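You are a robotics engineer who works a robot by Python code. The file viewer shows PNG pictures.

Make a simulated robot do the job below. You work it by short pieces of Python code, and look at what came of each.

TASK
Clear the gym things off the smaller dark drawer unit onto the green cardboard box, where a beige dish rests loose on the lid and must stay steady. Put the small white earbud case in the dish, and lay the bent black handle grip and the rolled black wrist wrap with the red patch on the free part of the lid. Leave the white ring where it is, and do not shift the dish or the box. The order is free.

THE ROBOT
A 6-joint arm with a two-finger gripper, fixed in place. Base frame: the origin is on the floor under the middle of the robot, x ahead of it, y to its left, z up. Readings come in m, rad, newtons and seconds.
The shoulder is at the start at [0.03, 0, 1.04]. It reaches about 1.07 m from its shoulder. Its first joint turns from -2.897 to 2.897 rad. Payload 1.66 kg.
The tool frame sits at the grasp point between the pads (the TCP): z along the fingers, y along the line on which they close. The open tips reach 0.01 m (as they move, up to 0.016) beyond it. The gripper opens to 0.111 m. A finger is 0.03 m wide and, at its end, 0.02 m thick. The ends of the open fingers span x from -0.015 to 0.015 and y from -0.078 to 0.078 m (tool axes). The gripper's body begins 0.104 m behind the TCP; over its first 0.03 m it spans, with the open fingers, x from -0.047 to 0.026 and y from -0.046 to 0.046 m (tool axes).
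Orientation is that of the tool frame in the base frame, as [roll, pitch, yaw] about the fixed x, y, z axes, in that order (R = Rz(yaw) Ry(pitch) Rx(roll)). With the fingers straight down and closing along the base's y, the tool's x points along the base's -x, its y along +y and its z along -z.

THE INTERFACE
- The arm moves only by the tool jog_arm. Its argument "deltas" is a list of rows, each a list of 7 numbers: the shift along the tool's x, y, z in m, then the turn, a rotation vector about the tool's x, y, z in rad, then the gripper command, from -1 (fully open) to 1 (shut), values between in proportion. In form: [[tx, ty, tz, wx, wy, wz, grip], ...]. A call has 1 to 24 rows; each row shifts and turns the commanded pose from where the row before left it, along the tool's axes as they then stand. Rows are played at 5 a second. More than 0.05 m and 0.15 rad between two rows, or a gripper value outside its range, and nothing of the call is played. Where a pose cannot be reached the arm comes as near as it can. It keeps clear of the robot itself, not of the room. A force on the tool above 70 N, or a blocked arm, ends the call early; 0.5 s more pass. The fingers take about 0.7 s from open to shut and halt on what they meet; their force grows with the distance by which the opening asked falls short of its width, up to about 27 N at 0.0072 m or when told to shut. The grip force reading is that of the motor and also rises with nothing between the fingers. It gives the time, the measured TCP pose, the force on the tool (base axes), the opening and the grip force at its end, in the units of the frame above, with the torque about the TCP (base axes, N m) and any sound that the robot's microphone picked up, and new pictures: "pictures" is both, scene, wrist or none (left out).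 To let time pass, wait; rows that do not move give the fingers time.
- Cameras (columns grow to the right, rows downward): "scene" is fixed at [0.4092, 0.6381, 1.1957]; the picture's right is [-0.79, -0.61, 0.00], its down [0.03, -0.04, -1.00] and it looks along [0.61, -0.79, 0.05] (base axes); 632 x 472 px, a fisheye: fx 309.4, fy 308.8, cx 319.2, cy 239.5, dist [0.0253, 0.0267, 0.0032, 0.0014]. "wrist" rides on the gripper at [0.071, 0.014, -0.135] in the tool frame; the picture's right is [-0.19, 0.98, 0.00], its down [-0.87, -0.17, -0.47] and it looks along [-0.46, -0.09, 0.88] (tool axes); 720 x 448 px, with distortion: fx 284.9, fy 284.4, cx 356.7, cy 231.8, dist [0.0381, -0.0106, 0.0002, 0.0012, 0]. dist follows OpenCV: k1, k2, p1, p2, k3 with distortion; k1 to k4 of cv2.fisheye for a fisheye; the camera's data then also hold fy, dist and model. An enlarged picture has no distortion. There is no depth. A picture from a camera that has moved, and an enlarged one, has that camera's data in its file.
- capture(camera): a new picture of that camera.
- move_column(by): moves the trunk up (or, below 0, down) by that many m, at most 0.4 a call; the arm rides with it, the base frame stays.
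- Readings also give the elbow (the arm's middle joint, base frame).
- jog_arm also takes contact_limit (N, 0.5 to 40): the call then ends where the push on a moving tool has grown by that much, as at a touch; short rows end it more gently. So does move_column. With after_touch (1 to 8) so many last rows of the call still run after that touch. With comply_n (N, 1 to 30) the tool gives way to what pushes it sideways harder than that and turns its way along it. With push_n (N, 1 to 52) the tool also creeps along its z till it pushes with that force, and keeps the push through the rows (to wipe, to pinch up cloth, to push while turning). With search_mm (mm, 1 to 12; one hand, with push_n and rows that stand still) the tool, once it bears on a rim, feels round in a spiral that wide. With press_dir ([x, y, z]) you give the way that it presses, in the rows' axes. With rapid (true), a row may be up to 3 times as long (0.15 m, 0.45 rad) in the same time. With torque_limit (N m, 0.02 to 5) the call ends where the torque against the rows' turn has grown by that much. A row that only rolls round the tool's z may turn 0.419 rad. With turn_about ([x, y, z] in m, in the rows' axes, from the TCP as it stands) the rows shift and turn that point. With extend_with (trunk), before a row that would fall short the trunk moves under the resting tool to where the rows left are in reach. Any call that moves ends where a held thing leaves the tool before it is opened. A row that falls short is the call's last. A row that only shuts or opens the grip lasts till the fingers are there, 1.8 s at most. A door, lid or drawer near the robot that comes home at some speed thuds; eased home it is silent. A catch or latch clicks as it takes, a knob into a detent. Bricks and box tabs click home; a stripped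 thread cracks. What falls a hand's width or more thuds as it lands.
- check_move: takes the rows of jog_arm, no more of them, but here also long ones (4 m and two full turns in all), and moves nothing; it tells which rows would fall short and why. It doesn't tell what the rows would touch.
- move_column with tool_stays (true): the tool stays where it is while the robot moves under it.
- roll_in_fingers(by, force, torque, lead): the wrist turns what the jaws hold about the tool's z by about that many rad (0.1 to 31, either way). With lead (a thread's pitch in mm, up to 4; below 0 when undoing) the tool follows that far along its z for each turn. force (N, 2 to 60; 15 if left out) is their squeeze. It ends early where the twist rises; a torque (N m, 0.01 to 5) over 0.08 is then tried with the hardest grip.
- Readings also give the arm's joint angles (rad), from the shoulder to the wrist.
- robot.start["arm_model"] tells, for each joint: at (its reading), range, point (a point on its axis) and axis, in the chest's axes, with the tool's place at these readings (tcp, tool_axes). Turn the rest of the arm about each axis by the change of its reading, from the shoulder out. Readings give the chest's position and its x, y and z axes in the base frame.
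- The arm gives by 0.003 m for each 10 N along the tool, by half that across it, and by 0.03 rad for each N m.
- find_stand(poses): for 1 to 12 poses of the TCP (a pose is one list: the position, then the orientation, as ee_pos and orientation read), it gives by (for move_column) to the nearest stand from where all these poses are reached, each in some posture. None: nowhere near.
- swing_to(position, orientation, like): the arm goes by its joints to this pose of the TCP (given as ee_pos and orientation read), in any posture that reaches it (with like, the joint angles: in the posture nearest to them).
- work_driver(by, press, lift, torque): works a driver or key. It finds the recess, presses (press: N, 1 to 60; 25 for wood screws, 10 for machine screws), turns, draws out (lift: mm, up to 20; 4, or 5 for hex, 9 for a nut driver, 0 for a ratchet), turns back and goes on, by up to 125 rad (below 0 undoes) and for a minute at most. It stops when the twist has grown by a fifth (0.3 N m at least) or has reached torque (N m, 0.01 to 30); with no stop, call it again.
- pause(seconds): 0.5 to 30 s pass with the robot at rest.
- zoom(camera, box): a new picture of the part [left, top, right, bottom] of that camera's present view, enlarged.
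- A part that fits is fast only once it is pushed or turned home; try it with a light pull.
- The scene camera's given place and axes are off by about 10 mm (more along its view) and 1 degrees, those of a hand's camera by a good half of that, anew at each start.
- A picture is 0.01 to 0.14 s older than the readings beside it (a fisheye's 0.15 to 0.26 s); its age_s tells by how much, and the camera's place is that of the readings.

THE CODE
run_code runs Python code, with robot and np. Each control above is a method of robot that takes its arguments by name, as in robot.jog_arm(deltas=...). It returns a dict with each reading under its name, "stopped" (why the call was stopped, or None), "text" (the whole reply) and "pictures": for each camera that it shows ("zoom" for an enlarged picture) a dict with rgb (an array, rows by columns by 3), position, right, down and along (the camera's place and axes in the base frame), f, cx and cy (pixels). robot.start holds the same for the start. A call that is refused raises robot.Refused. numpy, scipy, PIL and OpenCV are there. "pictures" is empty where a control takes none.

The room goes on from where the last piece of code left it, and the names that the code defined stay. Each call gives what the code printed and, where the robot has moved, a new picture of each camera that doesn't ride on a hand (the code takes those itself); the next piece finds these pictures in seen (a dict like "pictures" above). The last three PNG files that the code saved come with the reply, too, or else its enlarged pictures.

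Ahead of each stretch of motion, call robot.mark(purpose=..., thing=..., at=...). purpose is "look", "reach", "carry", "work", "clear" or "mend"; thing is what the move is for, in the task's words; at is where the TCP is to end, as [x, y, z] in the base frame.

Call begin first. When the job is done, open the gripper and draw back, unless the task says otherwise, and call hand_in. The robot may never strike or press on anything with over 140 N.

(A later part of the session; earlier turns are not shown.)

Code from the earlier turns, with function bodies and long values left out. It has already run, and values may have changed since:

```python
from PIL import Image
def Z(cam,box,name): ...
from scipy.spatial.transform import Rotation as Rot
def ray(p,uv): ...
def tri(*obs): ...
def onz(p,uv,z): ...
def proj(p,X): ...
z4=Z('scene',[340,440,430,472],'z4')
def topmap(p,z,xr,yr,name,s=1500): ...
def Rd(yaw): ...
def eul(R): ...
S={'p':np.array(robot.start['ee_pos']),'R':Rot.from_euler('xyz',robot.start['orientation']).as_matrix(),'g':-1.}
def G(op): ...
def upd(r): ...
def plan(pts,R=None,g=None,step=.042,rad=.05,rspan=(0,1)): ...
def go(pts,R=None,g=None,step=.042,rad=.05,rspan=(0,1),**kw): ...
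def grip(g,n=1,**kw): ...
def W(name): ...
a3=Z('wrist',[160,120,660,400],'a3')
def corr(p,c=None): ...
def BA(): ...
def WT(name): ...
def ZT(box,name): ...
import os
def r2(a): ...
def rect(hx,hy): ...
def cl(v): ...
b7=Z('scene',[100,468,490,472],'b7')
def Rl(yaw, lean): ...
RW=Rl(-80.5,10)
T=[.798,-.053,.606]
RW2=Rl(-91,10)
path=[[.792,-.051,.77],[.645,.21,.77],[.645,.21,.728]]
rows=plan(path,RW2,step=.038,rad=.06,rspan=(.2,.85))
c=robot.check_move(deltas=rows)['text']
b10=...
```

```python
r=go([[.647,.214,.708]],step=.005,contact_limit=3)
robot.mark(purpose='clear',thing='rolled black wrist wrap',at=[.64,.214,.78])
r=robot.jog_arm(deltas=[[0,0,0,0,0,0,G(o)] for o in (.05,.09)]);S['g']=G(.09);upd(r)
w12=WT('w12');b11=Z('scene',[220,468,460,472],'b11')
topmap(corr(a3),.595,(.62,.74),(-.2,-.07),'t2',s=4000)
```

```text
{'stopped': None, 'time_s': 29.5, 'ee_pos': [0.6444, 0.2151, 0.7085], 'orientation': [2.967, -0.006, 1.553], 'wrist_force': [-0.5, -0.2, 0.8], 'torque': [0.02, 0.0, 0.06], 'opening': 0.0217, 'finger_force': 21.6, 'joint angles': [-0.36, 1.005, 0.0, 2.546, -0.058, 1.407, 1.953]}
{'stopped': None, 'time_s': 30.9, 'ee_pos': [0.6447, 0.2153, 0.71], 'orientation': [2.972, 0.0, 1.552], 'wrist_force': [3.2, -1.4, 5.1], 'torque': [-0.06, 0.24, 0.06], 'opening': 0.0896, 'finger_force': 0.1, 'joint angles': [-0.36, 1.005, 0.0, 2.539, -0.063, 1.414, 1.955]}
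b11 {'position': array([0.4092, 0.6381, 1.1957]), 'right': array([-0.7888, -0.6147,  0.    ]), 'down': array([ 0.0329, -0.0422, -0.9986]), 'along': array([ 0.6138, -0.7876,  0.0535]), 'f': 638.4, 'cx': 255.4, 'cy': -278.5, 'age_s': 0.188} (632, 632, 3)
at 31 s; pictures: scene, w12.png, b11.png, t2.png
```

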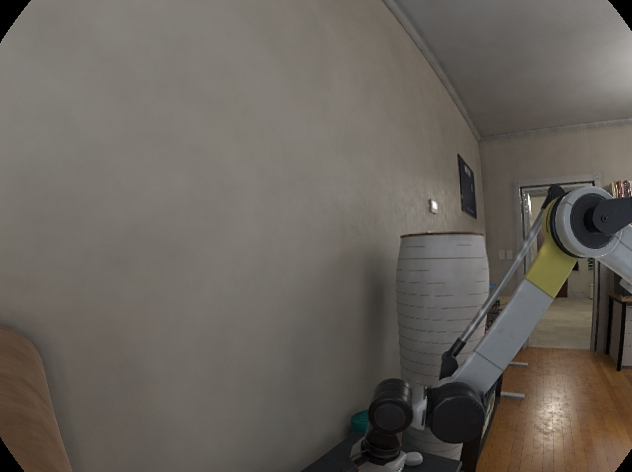

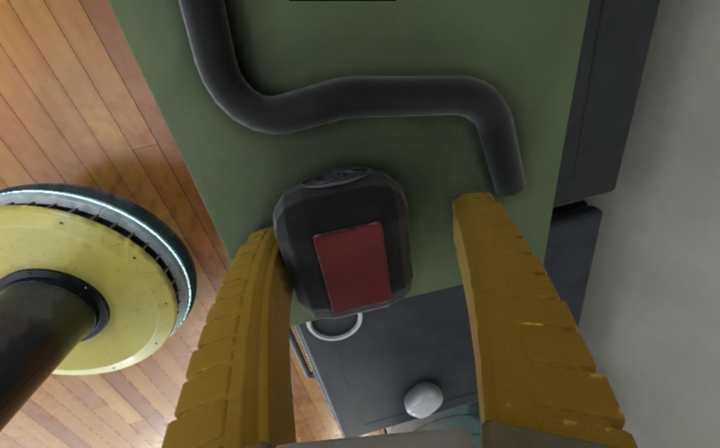

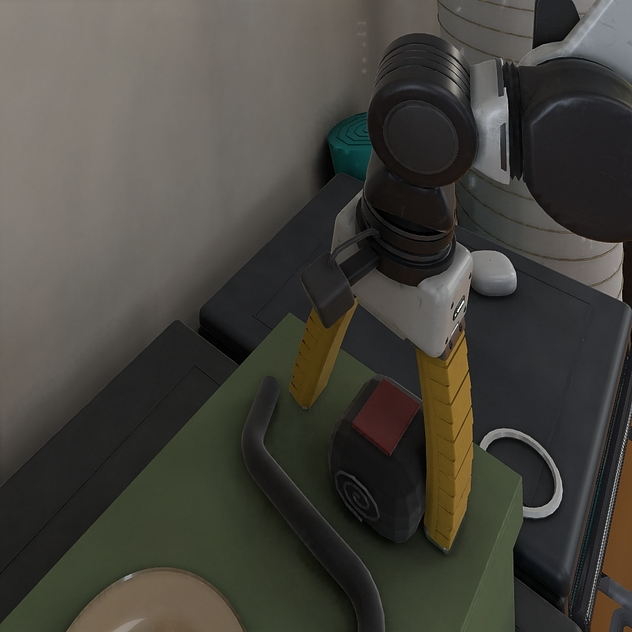

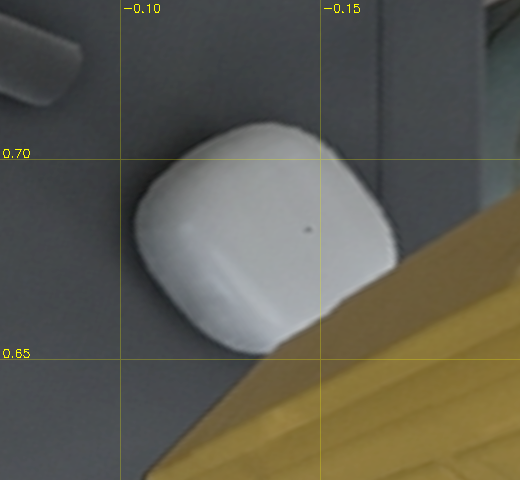

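```python
b12=Z('scene',[100,468,490,472],'b12');os.remove('b12.png')
z3b=Z('scene',[60,468,500,472],'z3b');os.remove('z3b.png')
topmap(corr(b7),0.686,(.53,.83),(.1,.52),'m1',s=2000)
topmap(corr(b12),0.686,(.53,.83),(.1,.52),'m2',s=2000)
A=np.array(Image.open('m1.png').convert('L'));B=np.array(Image.open('m2.png').convert('L'))
Image.fromarray(np.clip((np.dstack([A,B,B])-40.)*2,0,255).astype('u1')).save('d.png')
for a,b in [((501,461),(522,476)),((272,309),(290,313))]:
    print(onz(corr(b10),a,.686),onz(corr(b11),b,.686))
```

```text
b12 {'position': array([0.4092, 0.6381, 1.1957]), 'right': array([-0.7888, -0.6147,  0.    ]), 'down': array([ 0.0329, -0.0422, -0.9986]), 'along': array([ 0.6138, -0.7876,  0.0535]), 'f': 357.7, 'cx': 366.5, 'cy': -37.6, 'age_s': 0.188} (632, 632, 3)
z3b {'position': array([0.4092, 0.6381, 1.1957]), 'right': array([-0.7888, -0.6147,  0.    ]), 'down': array([ 0.0329, -0.0422, -0.9986]), 'along': array([ 0.6138, -0.7876,  0.0535]), 'f': 299.9, 'cx': 393.2, 'cy': 5.6, 'age_s': 0.188} (632, 632, 3)
[0.5783 0.1517 0.686 ] [0.5634 0.1524 0.686 ]
[0.7859 0.1518 0.686 ] [0.7703 0.145  0.686 ]
at 31 s; pictures: m1.png, m2.png, d.png
```

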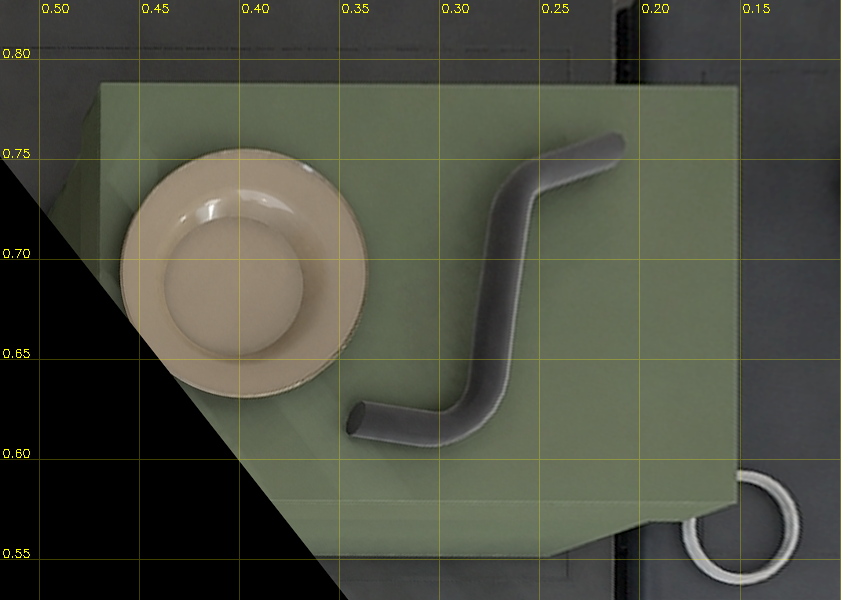

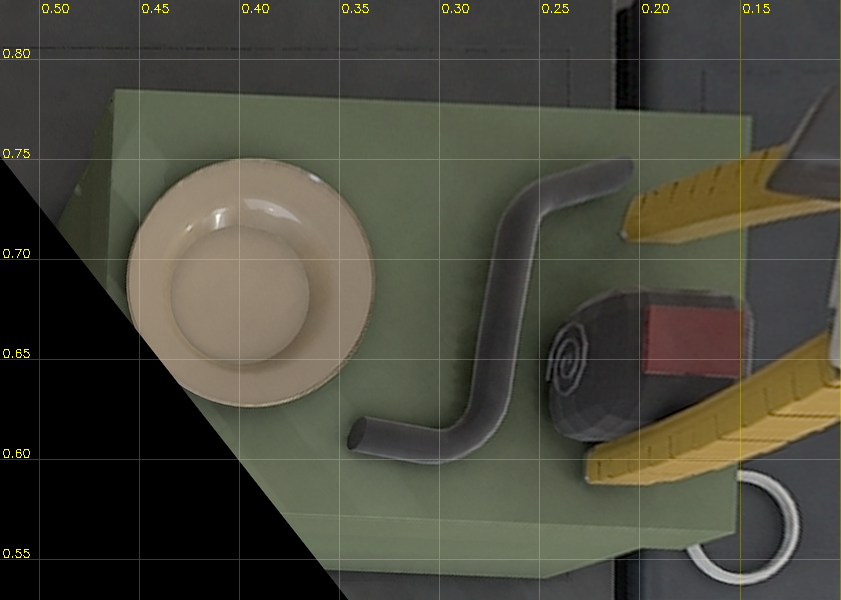

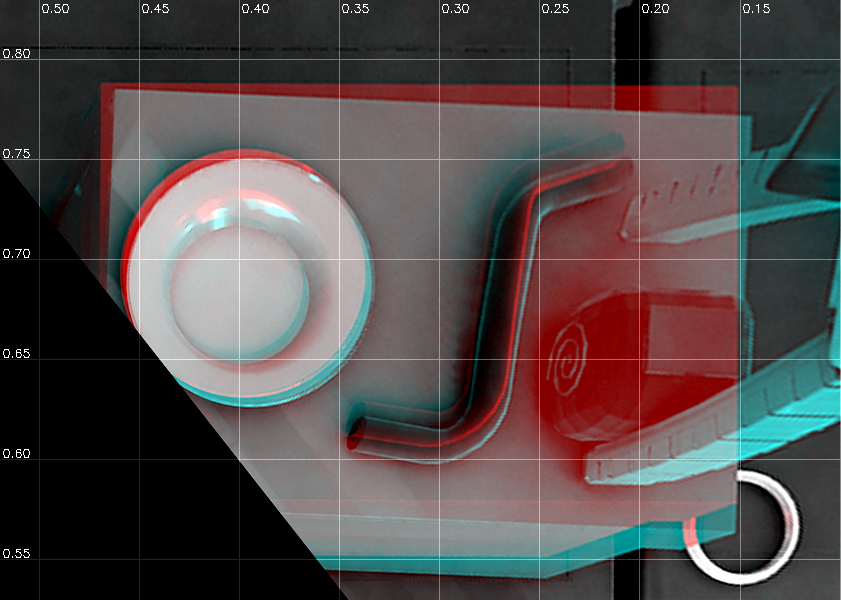

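```python
robot.mark(purpose='mend',thing='green cardboard box',at=list(S['p']+[.0135,0,0]))
r=go([S['p']+[.0135,0,0]],step=.003)
def diff():
    b=Z('scene',[100,468,490,472],'b12');os.remove('b12.png')
    topmap(corr(b),0.686,(.53,.83),(.1,.52),'m2',s=2000)
    B=np.array(Image.open('m2.png').convert('L'))
    Image.fromarray(np.clip((np.dstack([A,B,B])-40.)*2,0,255).astype('u1')).save('d.png');return b
w13=WT('w13');b13=diff()
```

```text
{'stopped': None, 'time_s': 32.4, 'ee_pos': [0.6559, 0.2151, 0.7098], 'orientation': [2.979, 0.002, 1.553], 'wrist_force': [-4.2, -0.3, 7.9], 'torque': [-0.01, 0.47, 0.04], 'opening': 0.0916, 'finger_force': 3.4, 'joint angles': [-0.351, 1.026, 0.0, 2.506, -0.059, 1.419, 1.944]}
b12 {'position': array([0.4092, 0.6381, 1.1957]), 'right': array([-0.7888, -0.6147,  0.    ]), 'down': array([ 0.0329, -0.0422, -0.9986]), 'along': array([ 0.6138, -0.7876,  0.0535]), 'f': 357.7, 'cx': 366.5, 'cy': -37.6, 'age_s': 0.176} (632, 632, 3)
at 32 s; pictures: scene, w13.png, m2.png, d.png
```

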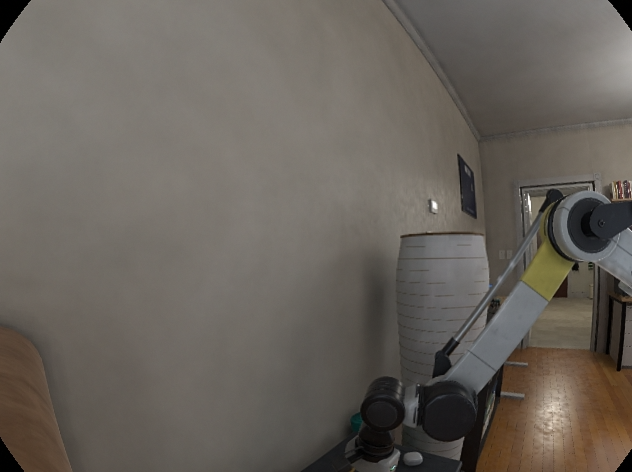

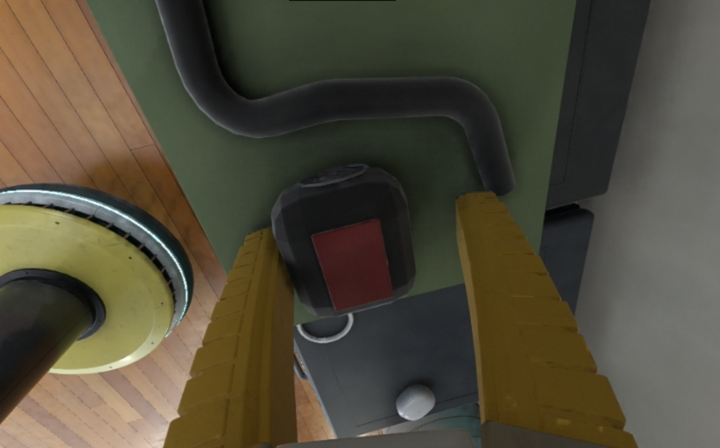

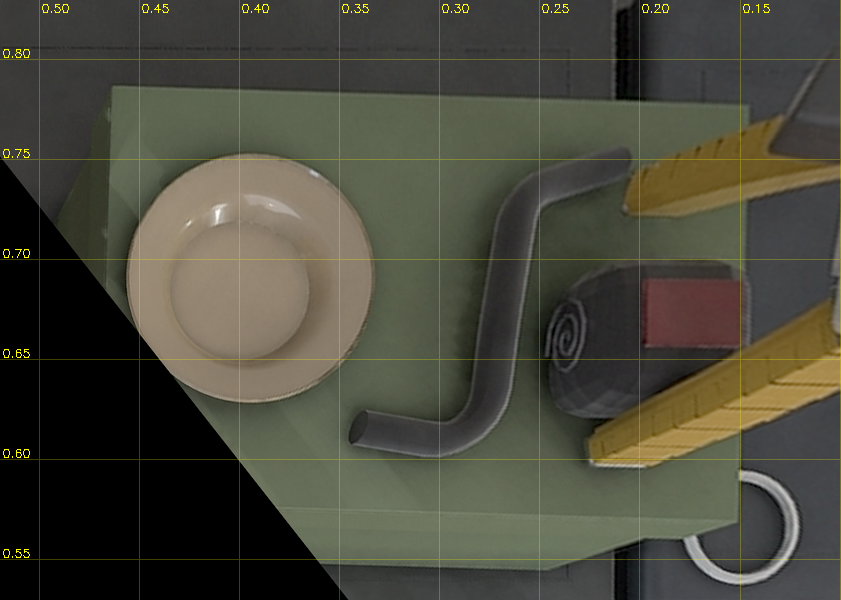

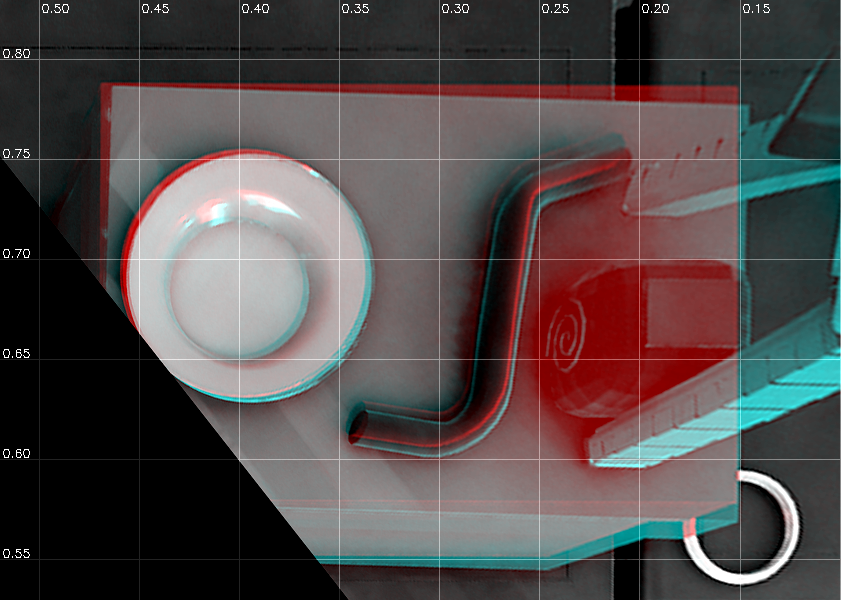

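```python
robot.mark(purpose='mend',thing='green cardboard box',at=list(S['p']+[.008,.002,0]))
r=go([S['p']+[.008,.002,0]],step=.002)
w13=WT('w13');b13=diff()
```

```text
{'stopped': None, 'time_s': 33.9, 'ee_pos': [0.6647, 0.2155, 0.7087], 'orientation': [2.983, -0.001, 1.556], 'wrist_force': [-4.0, -2.8, 7.2], 'torque': [-0.02, 0.45, 0.11], 'opening': 0.0907, 'finger_force': 3.2, 'joint angles': [-0.347, 1.04, 0.0, 2.485, -0.058, 1.424, 1.939]}
b12 {'position': array([0.4092, 0.6381, 1.1957]), 'right': array([-0.7888, -0.6147,  0.    ]), 'down': array([ 0.0329, -0.0422, -0.9986]), 'along': array([ 0.6138, -0.7876,  0.0535]), 'f': 357.7, 'cx': 366.5, 'cy': -37.6, 'age_s': 0.181} (632, 632, 3)
at 34 s; pictures: scene, w13.png, m2.png, d.png
```

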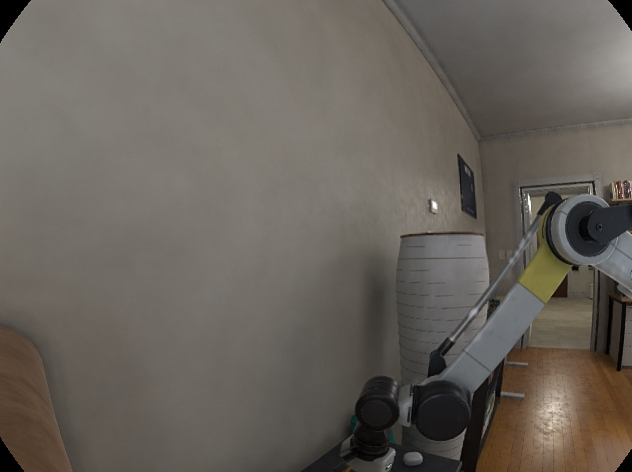

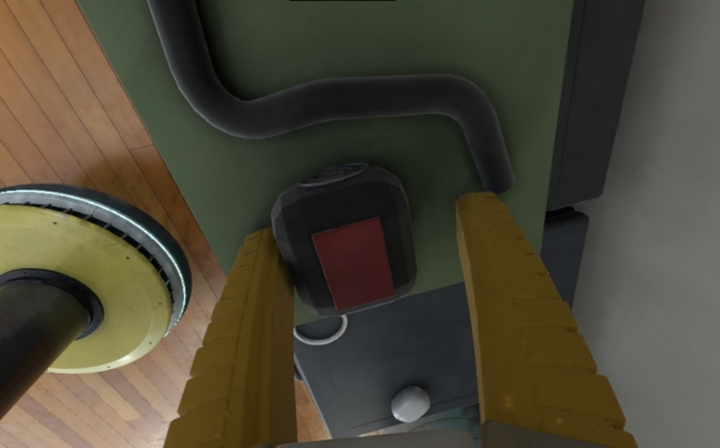

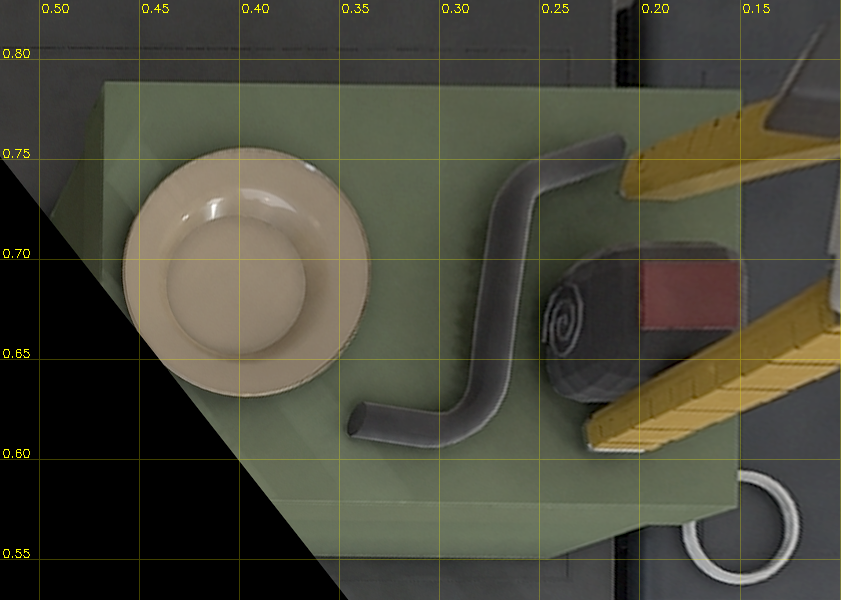

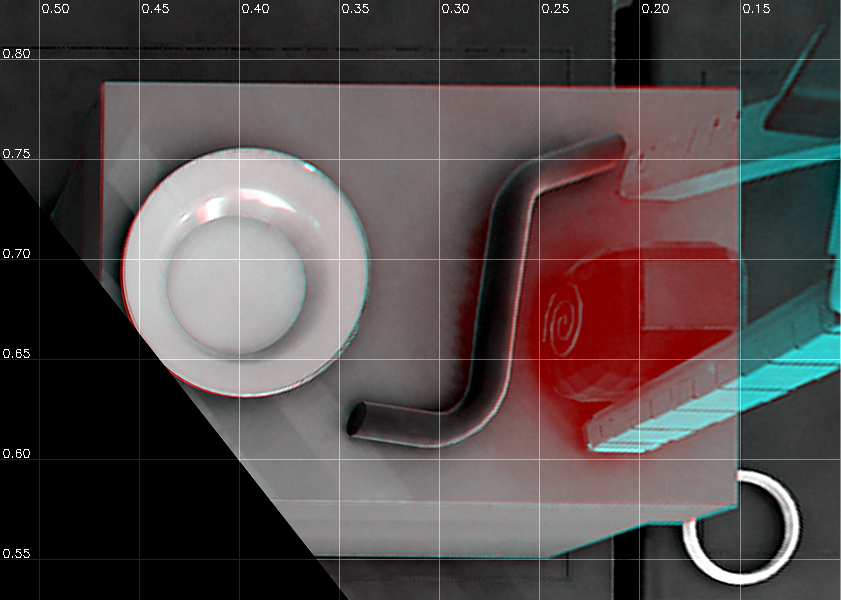

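```python
p=S['p'].copy()
robot.mark(purpose='clear',thing='rolled black wrist wrap',at=list(p+[-.016,0,.065]))
r=go([p+[-.016,0,.065]],step=.02)
w14=WT('w14');os.remove('w14.png')
robot.mark(purpose='reach',thing='small white earbud case',at=[.681,-.135,.601])
path=[[.66,.08,.785],[.681,-.135,.73],[.681,-.135,.66]]
c=robot.check_move(deltas=plan(path,Rd(-50)))['text'];print(c)
if c.startswith('every') and abs(r['wrist_force'][2])<2:
    r=go(path,Rd(-50),rspan=(0,.85))
    w15=WT('w15');b14=diff();os.remove('m2.png')
    a7=ZT([280,130,460,280],'a7');os.remove('a7.png')
    topmap(corr(a7),.595,(.62,.74),(-.2,-.07),'t2',s=4000)
```

```text
{'stopped': None, 'time_s': 35.5, 'ee_pos': [0.6477, 0.2164, 0.7704], 'orientation': [2.967, -0.002, 1.551], 'wrist_force': [0.4, 0.2, 1.1], 'torque': [0.01, -0.01, 0.02], 'opening': 0.09, 'finger_force': 0.8, 'joint angles': [-0.361, 0.878, 0.0, 2.426, -0.065, 1.408, 1.955]}
every row is in reach
{'stopped': None, 'time_s': 38.4, 'ee_pos': [0.6828, -0.1344, 0.6637], 'orientation': [3.14, -0.002, 2.27], 'wrist_force': [0.2, -0.4, -0.9], 'torque': [-0.01, -0.03, 0.01], 'opening': 0.09, 'finger_force': 0.9, 'joint angles': [0.204, 1.187, 0.0, 2.454, 0.003, 1.571, 0.668]}
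b12 {'position': array([0.4092, 0.6381, 1.1957]), 'right': array([-0.7888, -0.6147,  0.    ]), 'down': array([ 0.0329, -0.0422, -0.9986]), 'along': array([ 0.6138, -0.7876,  0.0535]), 'f': 357.7, 'cx': 366.5, 'cy': -37.6, 'age_s': 0.178} (632, 632, 3)
at 39 s; pictures: scene, w15.png, d.png, t2.png
```

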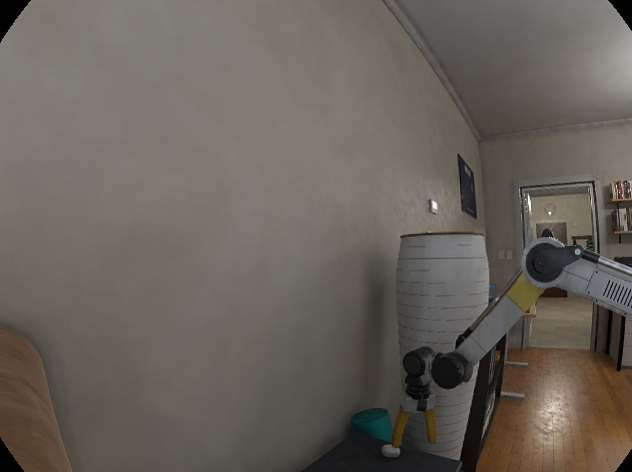

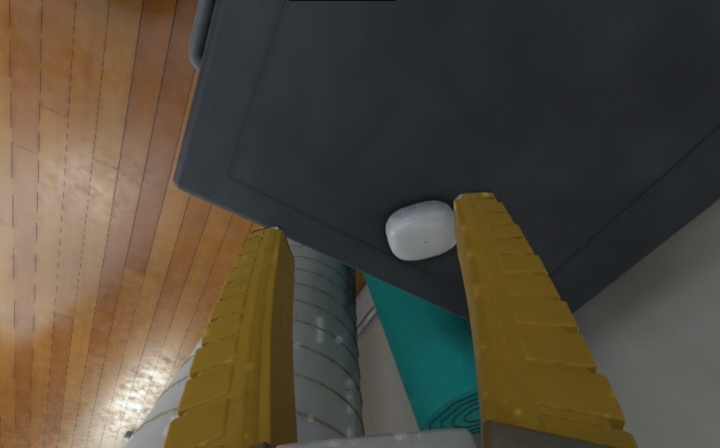

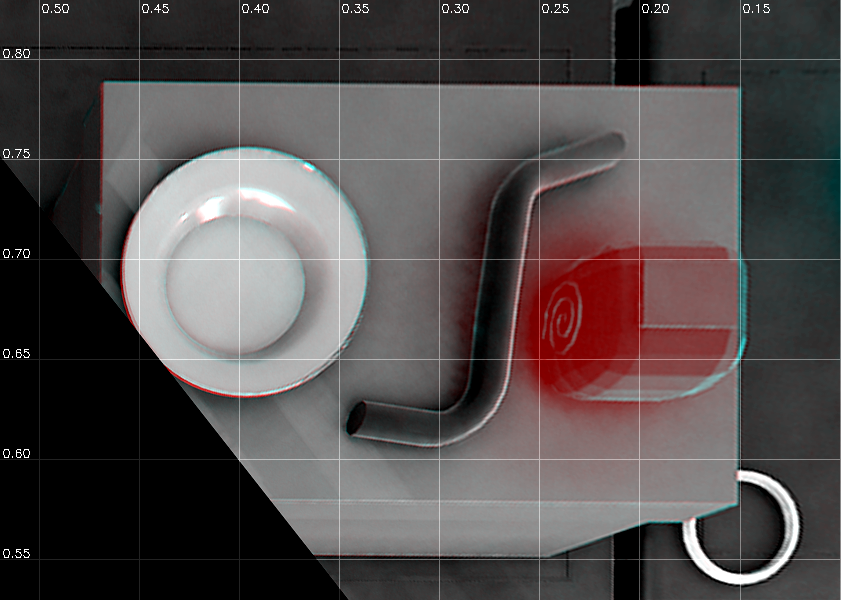

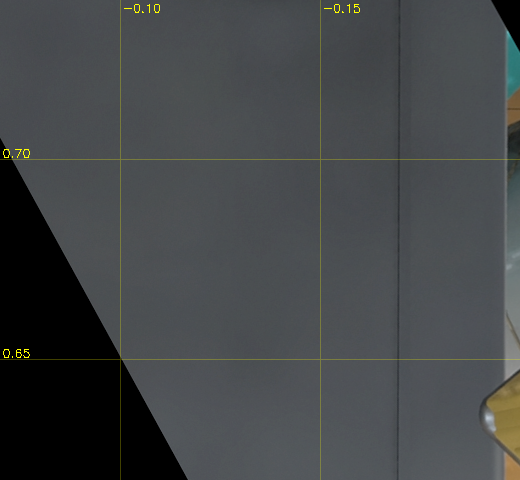

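```python
print(r['text'])
a8=ZT([340,160,500,300],'a8')
b15=Z('scene',[355,425,435,472],'b15')
topmap(corr(a8),.595,(.70,.83),(-.21,-.08),'t2',s=4000)
print(onz(corr(w15),(424,230),.595), proj(corr(w14),[.681,-.135,.595]),proj(corr(w14),onz(corr(w15),(424,230),.595)))
im=Image.new('RGB',(1240,520));im.paste(Image.open('t2.png'),(0,0));im.paste(Image.fromarray(w14['rgb']),(520,0));im.save('t2.png')
```

```text
time_s: 38.4
ee_pos: [0.6828, -0.1344, 0.6637]
orientation: [3.14, -0.002, 2.27]
wrist_force: [0.2, -0.4, -0.9]
torque: [-0.01, -0.03, 0.01]
opening: 0.09
finger_force: 0.9
joint angles: [0.204, 1.187, 0.0, 2.454, 0.003, 1.571, 0.668]
elbow: [0.3699, -0.069, 1.1796]
joints allow a turn about the tool's z of: [2.269, -3.665]
trunk travel left (down, up): [-0.037, 0.553]
chest position: [-0.0001, 0.0003, 1.0396]
chest axes: [[1.0, -0.0001, 0.0002], [0.0001, 1.0, 0.0], [-0.0002, 0.0, 1.0]]
b15 {'position': array([0.4092, 0.6381, 1.1957]), 'right': array([-0.7888, -0.6147,  0.    ]), 'down': array([ 0.0329, -0.0422, -0.9986]), 'along': array([ 0.6138, -0.7876,  0.0535]), 'f': 1841.9, 'cx': -240.5, 'cy': -1185.2, 'age_s': 0.178} (632, 632, 3)
[ 0.7371 -0.1375  0.595 ] [408.34693187 364.38961049] [440.9356878  355.91951944]
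at 39 s; pictures: a8.png, b15.png, t2.png
```

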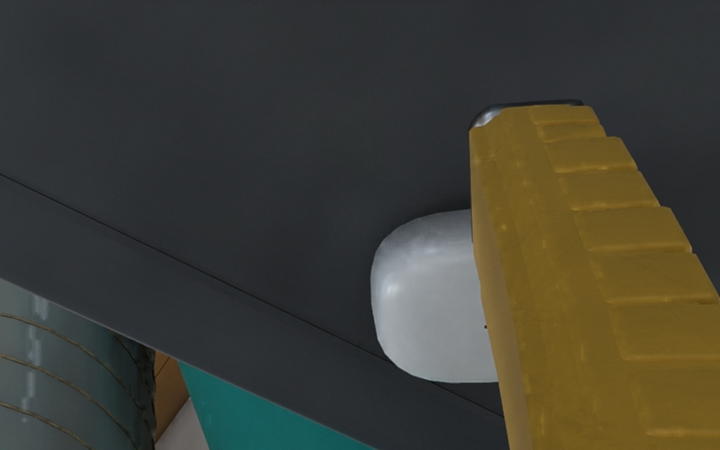

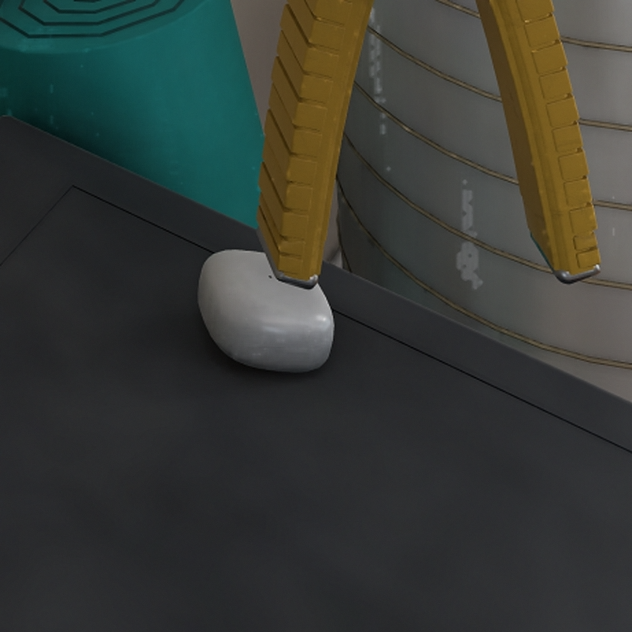

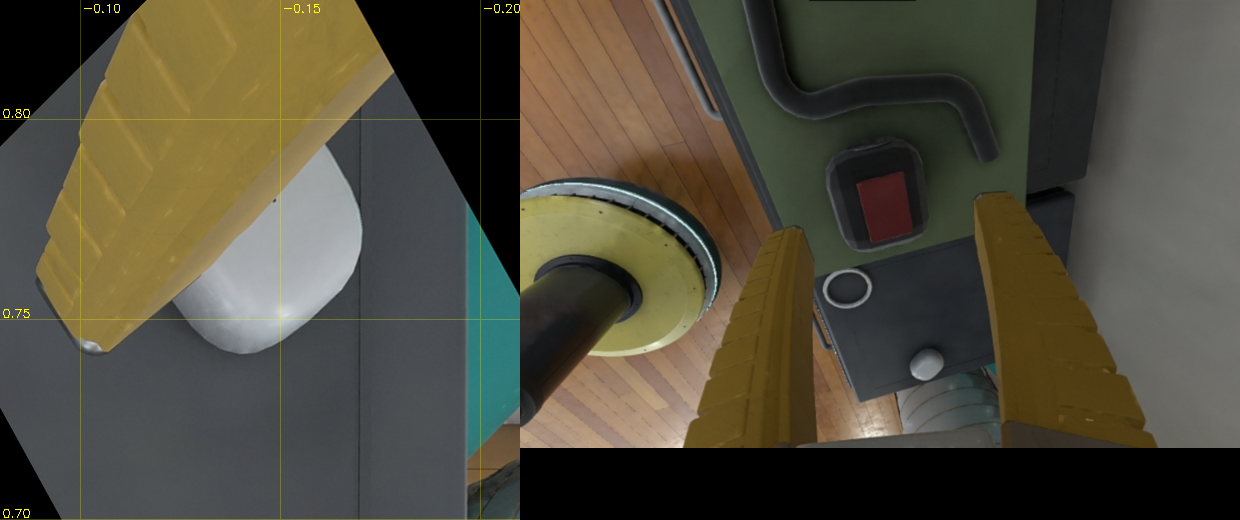

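```python
r=robot.pause(seconds=.5)
a9=ZT([340,160,500,300],'a9')
b16=Z('scene',[355,425,435,472],'b16')
print(np.abs(b16['rgb'].astype(float)-b15['rgb'])[240:380,190:340].mean())
print('led',tri((corr(a8),(486,327)),(corr(b15),(270,277))))
topmap(corr(b16),.595,(.70,.83),(-.21,-.08),'t2',s=4000);i1=Image.open('t2.png').copy()
topmap(corr(w15),.595,(.67,.80),(-.21,-.08),'t2',s=4000);i2=Image.open('t2.png').copy()
topmap(corr(z4),.595,(.62,.75),(-.21,-.08),'t2',s=4000);i3=Image.open('t2.png').copy()
im=Image.new('RGB',(1560,520));im.paste(i1,(0,0));im.paste(i2,(520,0));im.paste(i3,(1040,0));im.save('t2.png')
def Rr(yaw,lean,az=-10): # lean outward along azimuth az
    ax=np.array([np.sin(np.radians(az)),-np.cos(np.radians(az)),0]);return Rot.from_rotvec(ax*np.radians(lean)).as_matrix()@Rd(yaw)
print(Rr(-50,10)[:,2])
for lean in (0,2,4,5,6,7,8,10):
    print(lean,robot.find_stand(poses=[[.772,-.14,.601]+eul(Rr(-40,lean))])['text'],'|',robot.check_move(deltas=plan([[.772,-.14,.601]],Rr(-40,lean)))['text'][:120])
```

```text
b16 {'position': array([0.4092, 0.6381, 1.1957]), 'right': array([-0.7888, -0.6147,  0.    ]), 'down': array([ 0.0329, -0.0422, -0.9986]), 'along': array([ 0.6138, -0.7876,  0.0535]), 'f': 1841.9, 'cx': -240.5, 'cy': -1185.2, 'age_s': 0.19} (632, 632, 3)
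29.932142857142857
led (array([ 0.7579, -0.1381,  0.6153]), [0.0066, 0.0066])
[ 0.17101007 -0.03015369 -0.98480775]
0 by: None | would fall short: row 3, 4 (row 3: joint 2 at its end (1 is at the shoulder); short by 0.004 m and 0.0 rad; no clear pos
2 by: None | would fall short: row 4 (row 4: joint 2 at its end (1 is at the shoulder); short by 0.015 m and 0.017 rad; no clear post
4 by: None | would fall short: row 4 (row 4: joint 2 at its end (1 is at the shoulder); short by 0.009 m and 0.017 rad; no clear post
5 by: None | would fall short: row 4 (row 4: joint 2 at its end (1 is at the shoulder); short by 0.006 m and 0.0 rad; no clear postur
6 by: 0.0 | every row is in reach
7 by: 0.0 | every row is in reach
8 by: 0.0 | every row is in reach
10 by: 0.0 | every row is in reach
at 39 s; pictures: scene, a9.png, b16.png, t2.png
```

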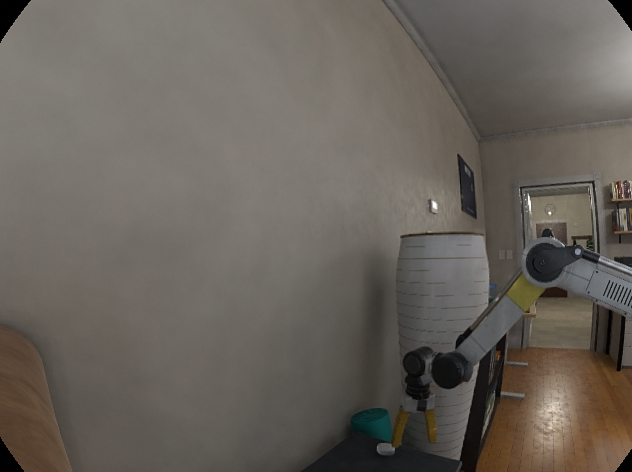

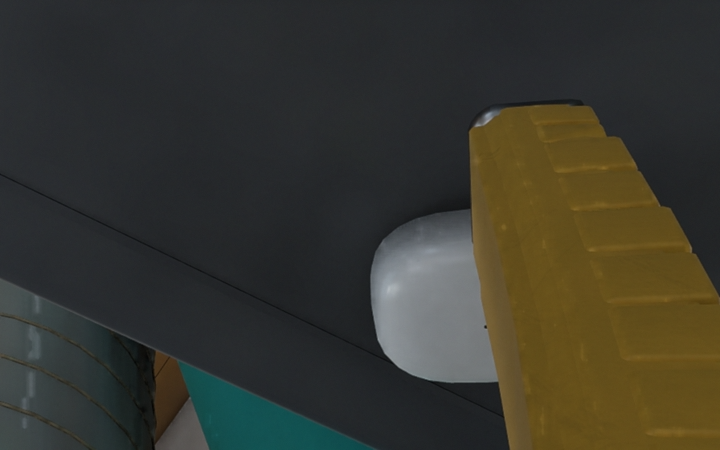

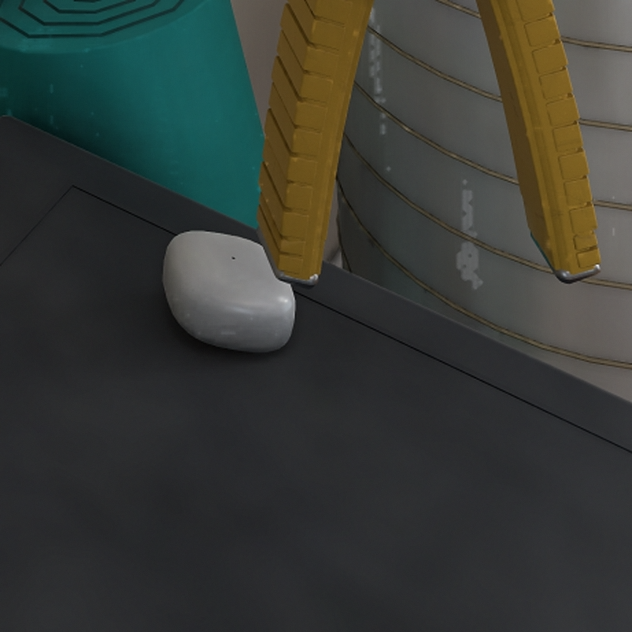

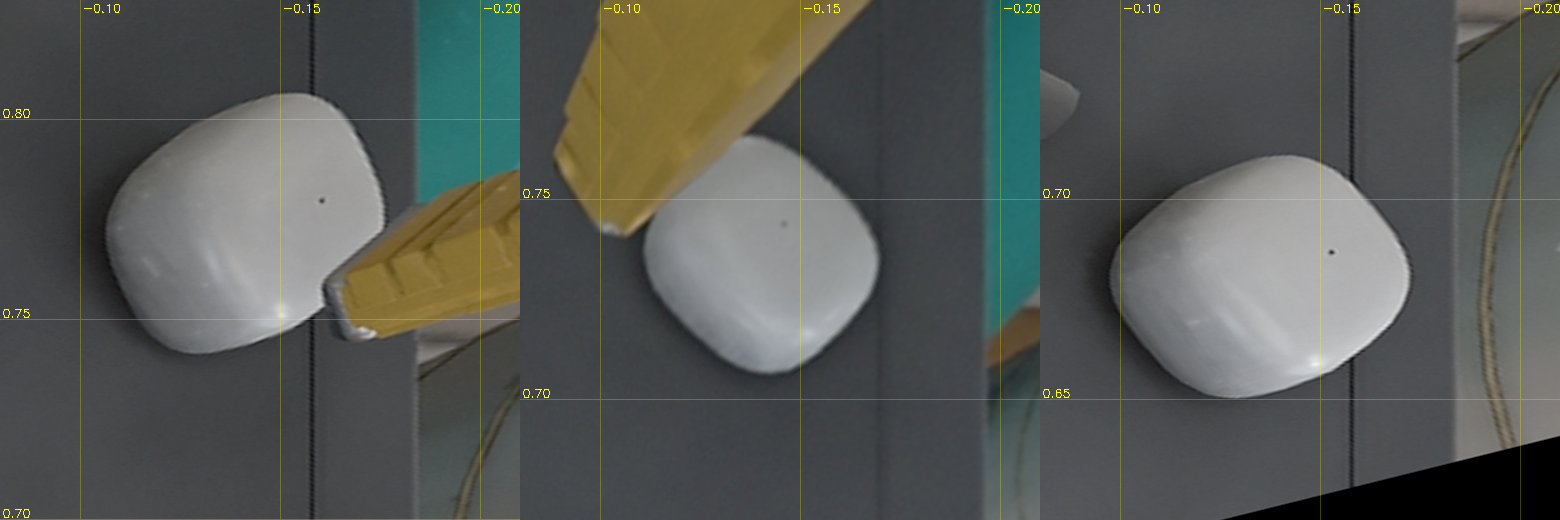

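```python
for lean in (7,8,9,10,12):
    RC=Rr(26,lean,26)
    ok=robot.find_stand(poses=[[.773,-.142,.604]+eul(RC)])['text'];print(lean,ok)
    if '0.0' in ok:break
T=np.array([.7725,-.1417,.6065]);H=T-RC[:,2]*.045
c=robot.check_move(deltas=plan([H],RC))['text'];print(c)
if c.startswith('every'):
    robot.mark(purpose='reach',thing='small white earbud case',at=list(T))
    r=go([H],RC,g=G(.078))
    w16=WT('w16');a10=ZT([290,130,450,280],'a10')
    topmap(corr(a10),.595,(.70,.83),(-.21,-.08),'t2',s=4000)
```

```text
7 by: 0.0
every row is in reach
{'stopped': None, 'time_s': 42.0, 'ee_pos': [0.7705, -0.1451, 0.6482], 'orientation': [-3.14, 0.124, -2.687], 'wrist_force': [-0.6, 0.4, 0.6], 'torque': [-0.03, -0.01, -0.03], 'opening': 0.0783, 'finger_force': 1.2, 'joint angles': [0.218, 1.354, 0.0, 2.274, 0.075, 1.473, -0.677]}
at 42 s; pictures: scene, w16.png, a10.png, t2.png
```

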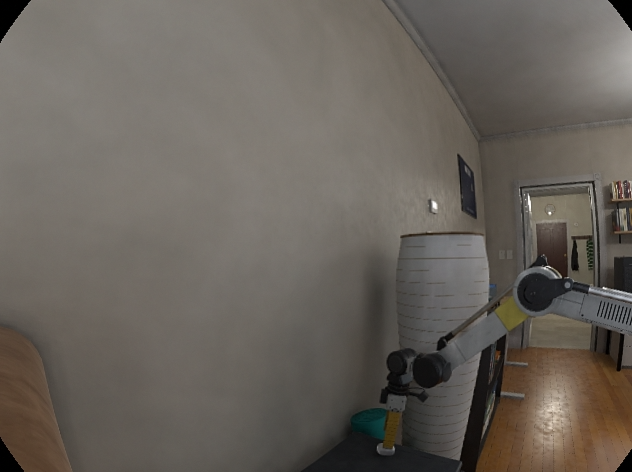

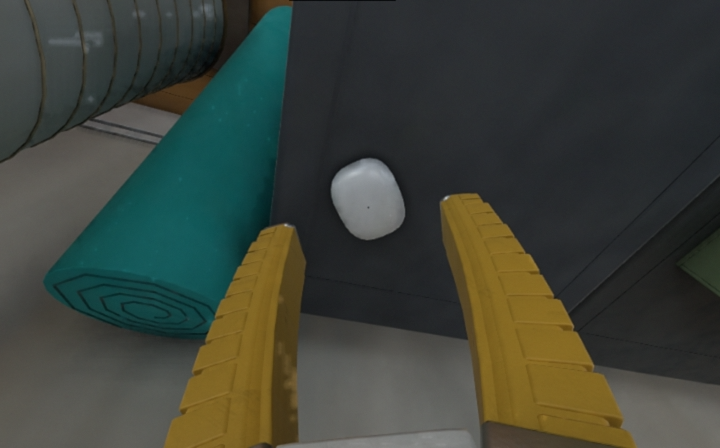

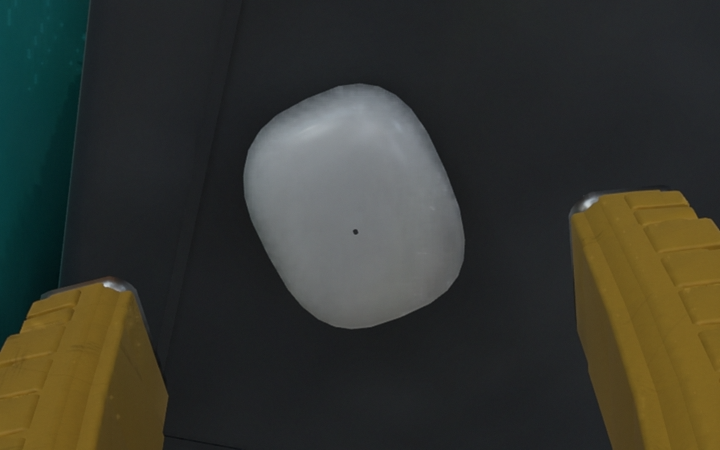

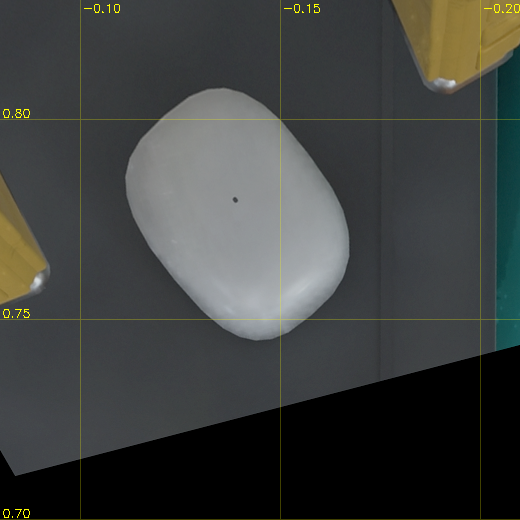

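```python
print('led',tri((corr(a10),(355,232)),(corr(b16),(233,258)),(corr(a9),(486,327))))
for lean in (7,8,9,10,12):
    RC=Rr(37,lean,37)
    ok=robot.find_stand(poses=[[.7745,-.1405,.604]+eul(RC)])['text'];print(lean,ok)
    if '0.0' in ok:break
T=np.array([.7742,-.1407,.606])
# plan from the pose last commanded, as far as it is known: measured pose
c=robot.check_move(deltas=plan([T],RC,step=.014,rspan=(0,.7)))['text'];print(c)
if c.startswith('every'):
    r=go([T],RC,step=.014,rspan=(0,.7))
    w17=WT('w17');b17=Z('scene',[355,425,435,472],'b17')
    topmap(corr(w17),.595,(.70,.83),(-.21,-.08),'t2',s=4000)
```

```text
led (array([ 0.7715, -0.1423,  0.6087]), [0.0011, 0.0004, 0.0012])
7 by: None
8 by: None
9 by: 0.0
every row is in reach
{'stopped': None, 'time_s': 43.6, 'ee_pos': [0.7736, -0.1393, 0.6055], 'orientation': [-3.141, 0.156, -2.498], 'wrist_force': [0.6, -0.6, 0.1], 'torque': [0.01, 0.0, 0.02], 'opening': 0.0783, 'finger_force': 0.4, 'joint angles': [0.223, 1.457, 0.0, 2.297, 0.119, 1.47, -0.874]}
b17 {'position': array([0.4092, 0.6381, 1.1957]), 'right': array([-0.7888, -0.6147,  0.    ]), 'down': array([ 0.0329, -0.0422, -0.9986]), 'along': array([ 0.6138, -0.7876,  0.0535]), 'f': 1841.9, 'cx': -240.5, 'cy': -1185.2, 'age_s': 0.182} (632, 632, 3)
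at 44 s; pictures: scene, w17.png, b17.png, t2.png
```

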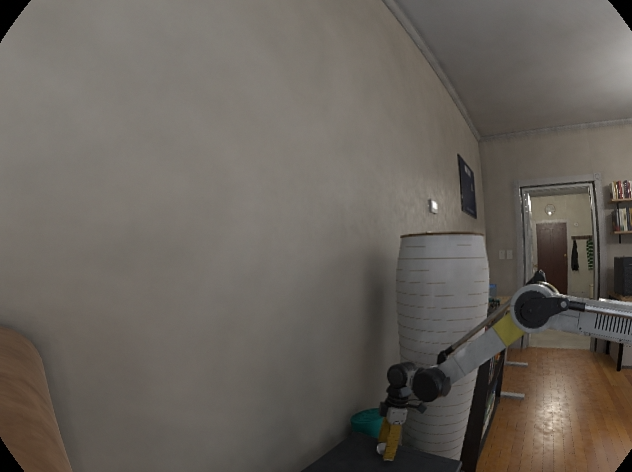

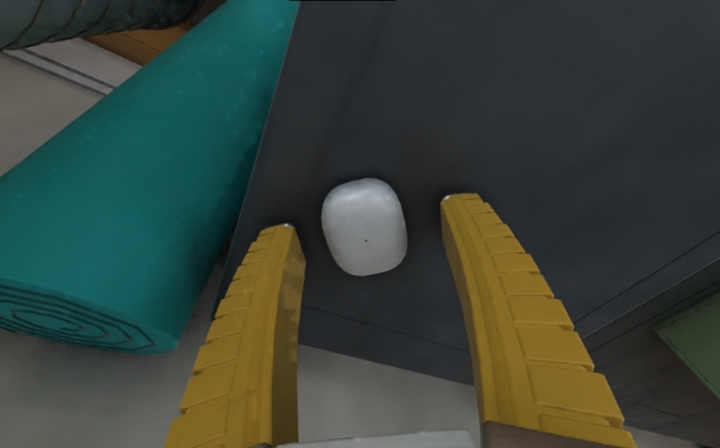

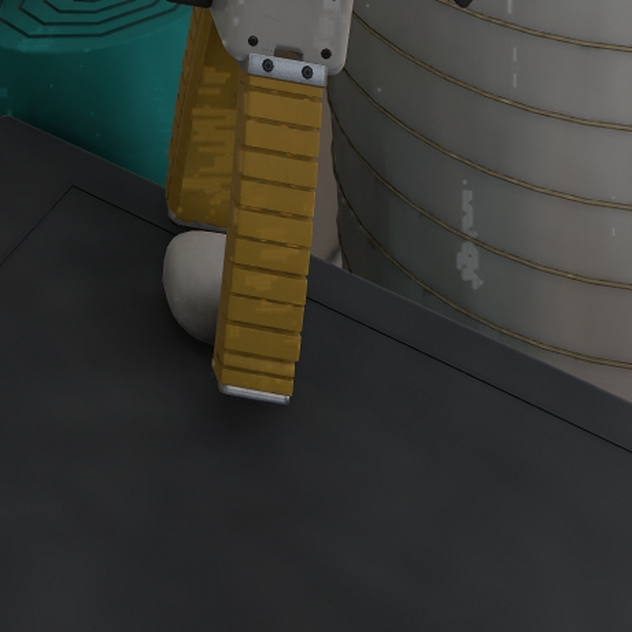

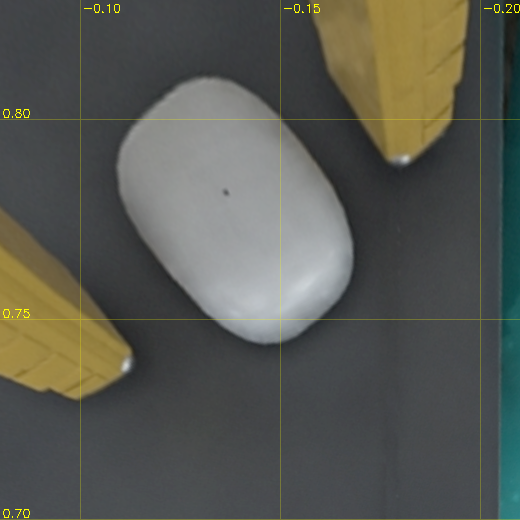

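```python
r=grip(G(.03))
PC=S['p'].copy()
w18=WT('w18');b18=Z('scene',[355,425,435,472],'b18')
```

```text
{'stopped': None, 'time_s': 44.6, 'ee_pos': [0.7739, -0.1377, 0.6073], 'orientation': [-3.141, 0.154, -2.498], 'wrist_force': [0.8, 0.1, 2.9], 'torque': [0.0, 0.06, 0.02], 'opening': 0.0396, 'finger_force': 23.2, 'joint angles': [0.225, 1.454, 0.0, 2.295, 0.119, 1.47, -0.874]}
b18 {'position': array([0.4092, 0.6381, 1.1957]), 'right': array([-0.7888, -0.6147,  0.    ]), 'down': array([ 0.0329, -0.0422, -0.9986]), 'along': array([ 0.6138, -0.7876,  0.0535]), 'f': 1841.9, 'cx': -240.5, 'cy': -1185.2, 'age_s': 0.185} (632, 632, 3)
at 45 s; pictures: scene, w18.png, b18.png
```

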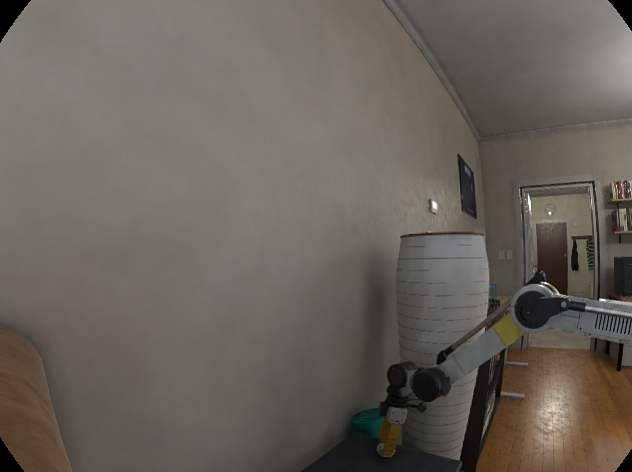

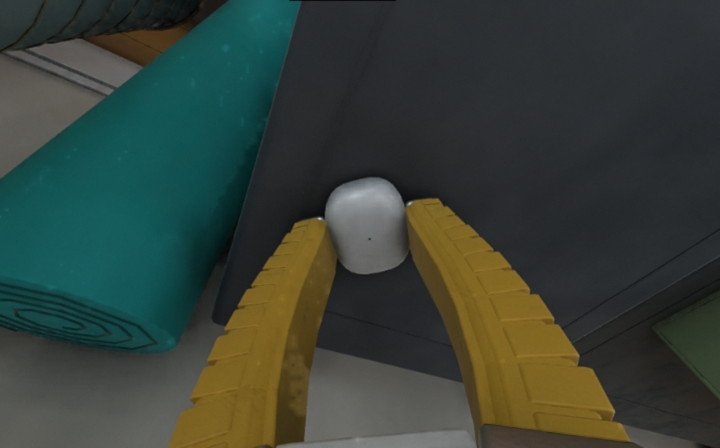

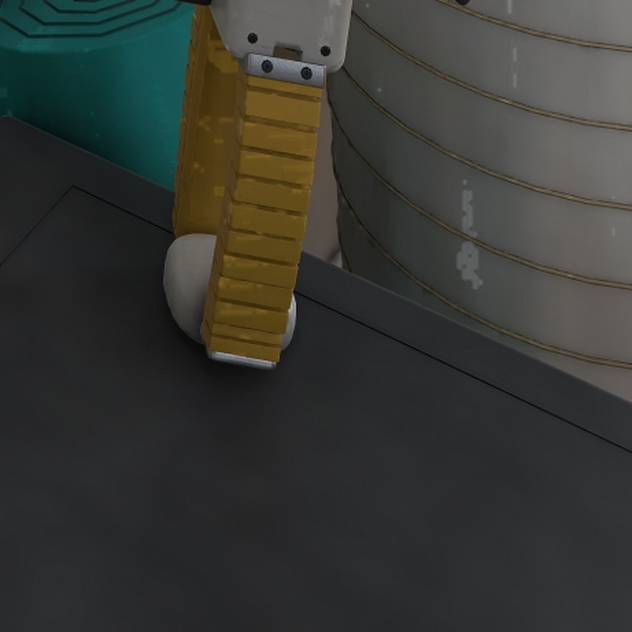

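```python
robot.mark(purpose='carry',thing='small white earbud case',at=[.682,.402,.718])
r=go([PC+[-.004,.004,.045]],step=.025)
w19=WT('w19');os.remove('w19.png')
d=np.abs(w19['rgb'][185:270,335:400].astype(float)-w18['rgb'][185:270,335:400]).mean();print(d)
if r['stopped'] is None and abs(r['opening']-.0396)<.0015 and d<15:
    path=[[.755,-.03,.79],[.682,.402,.79],[.682,.402,.738]]
    c=robot.check_move(deltas=plan(path))['text'];print(c)
    if c.startswith('every'):
        r=go(path)
        w20=WT('w20');b19=Z('scene',[100,468,490,472],'b19')
        topmap(corr(w20),.69,(.60,.77),(.32,.49),'t2',s=4000)
else: Image.fromarray(w19['rgb']).save('w19.png')
```

```text
{'stopped': None, 'time_s': 45.6, 'ee_pos': [0.7688, -0.1366, 0.6491], 'orientation': [-3.141, 0.154, -2.498], 'wrist_force': [-0.1, -0.4, -0.8], 'torque': [-0.01, -0.01, 0.0], 'opening': 0.0379, 'finger_force': 25.7, 'joint angles': [0.222, 1.346, 0.0, 2.286, 0.119, 1.47, -0.873]}
5.003800904977376
at 46 s; pictures: scene, w19.png
```

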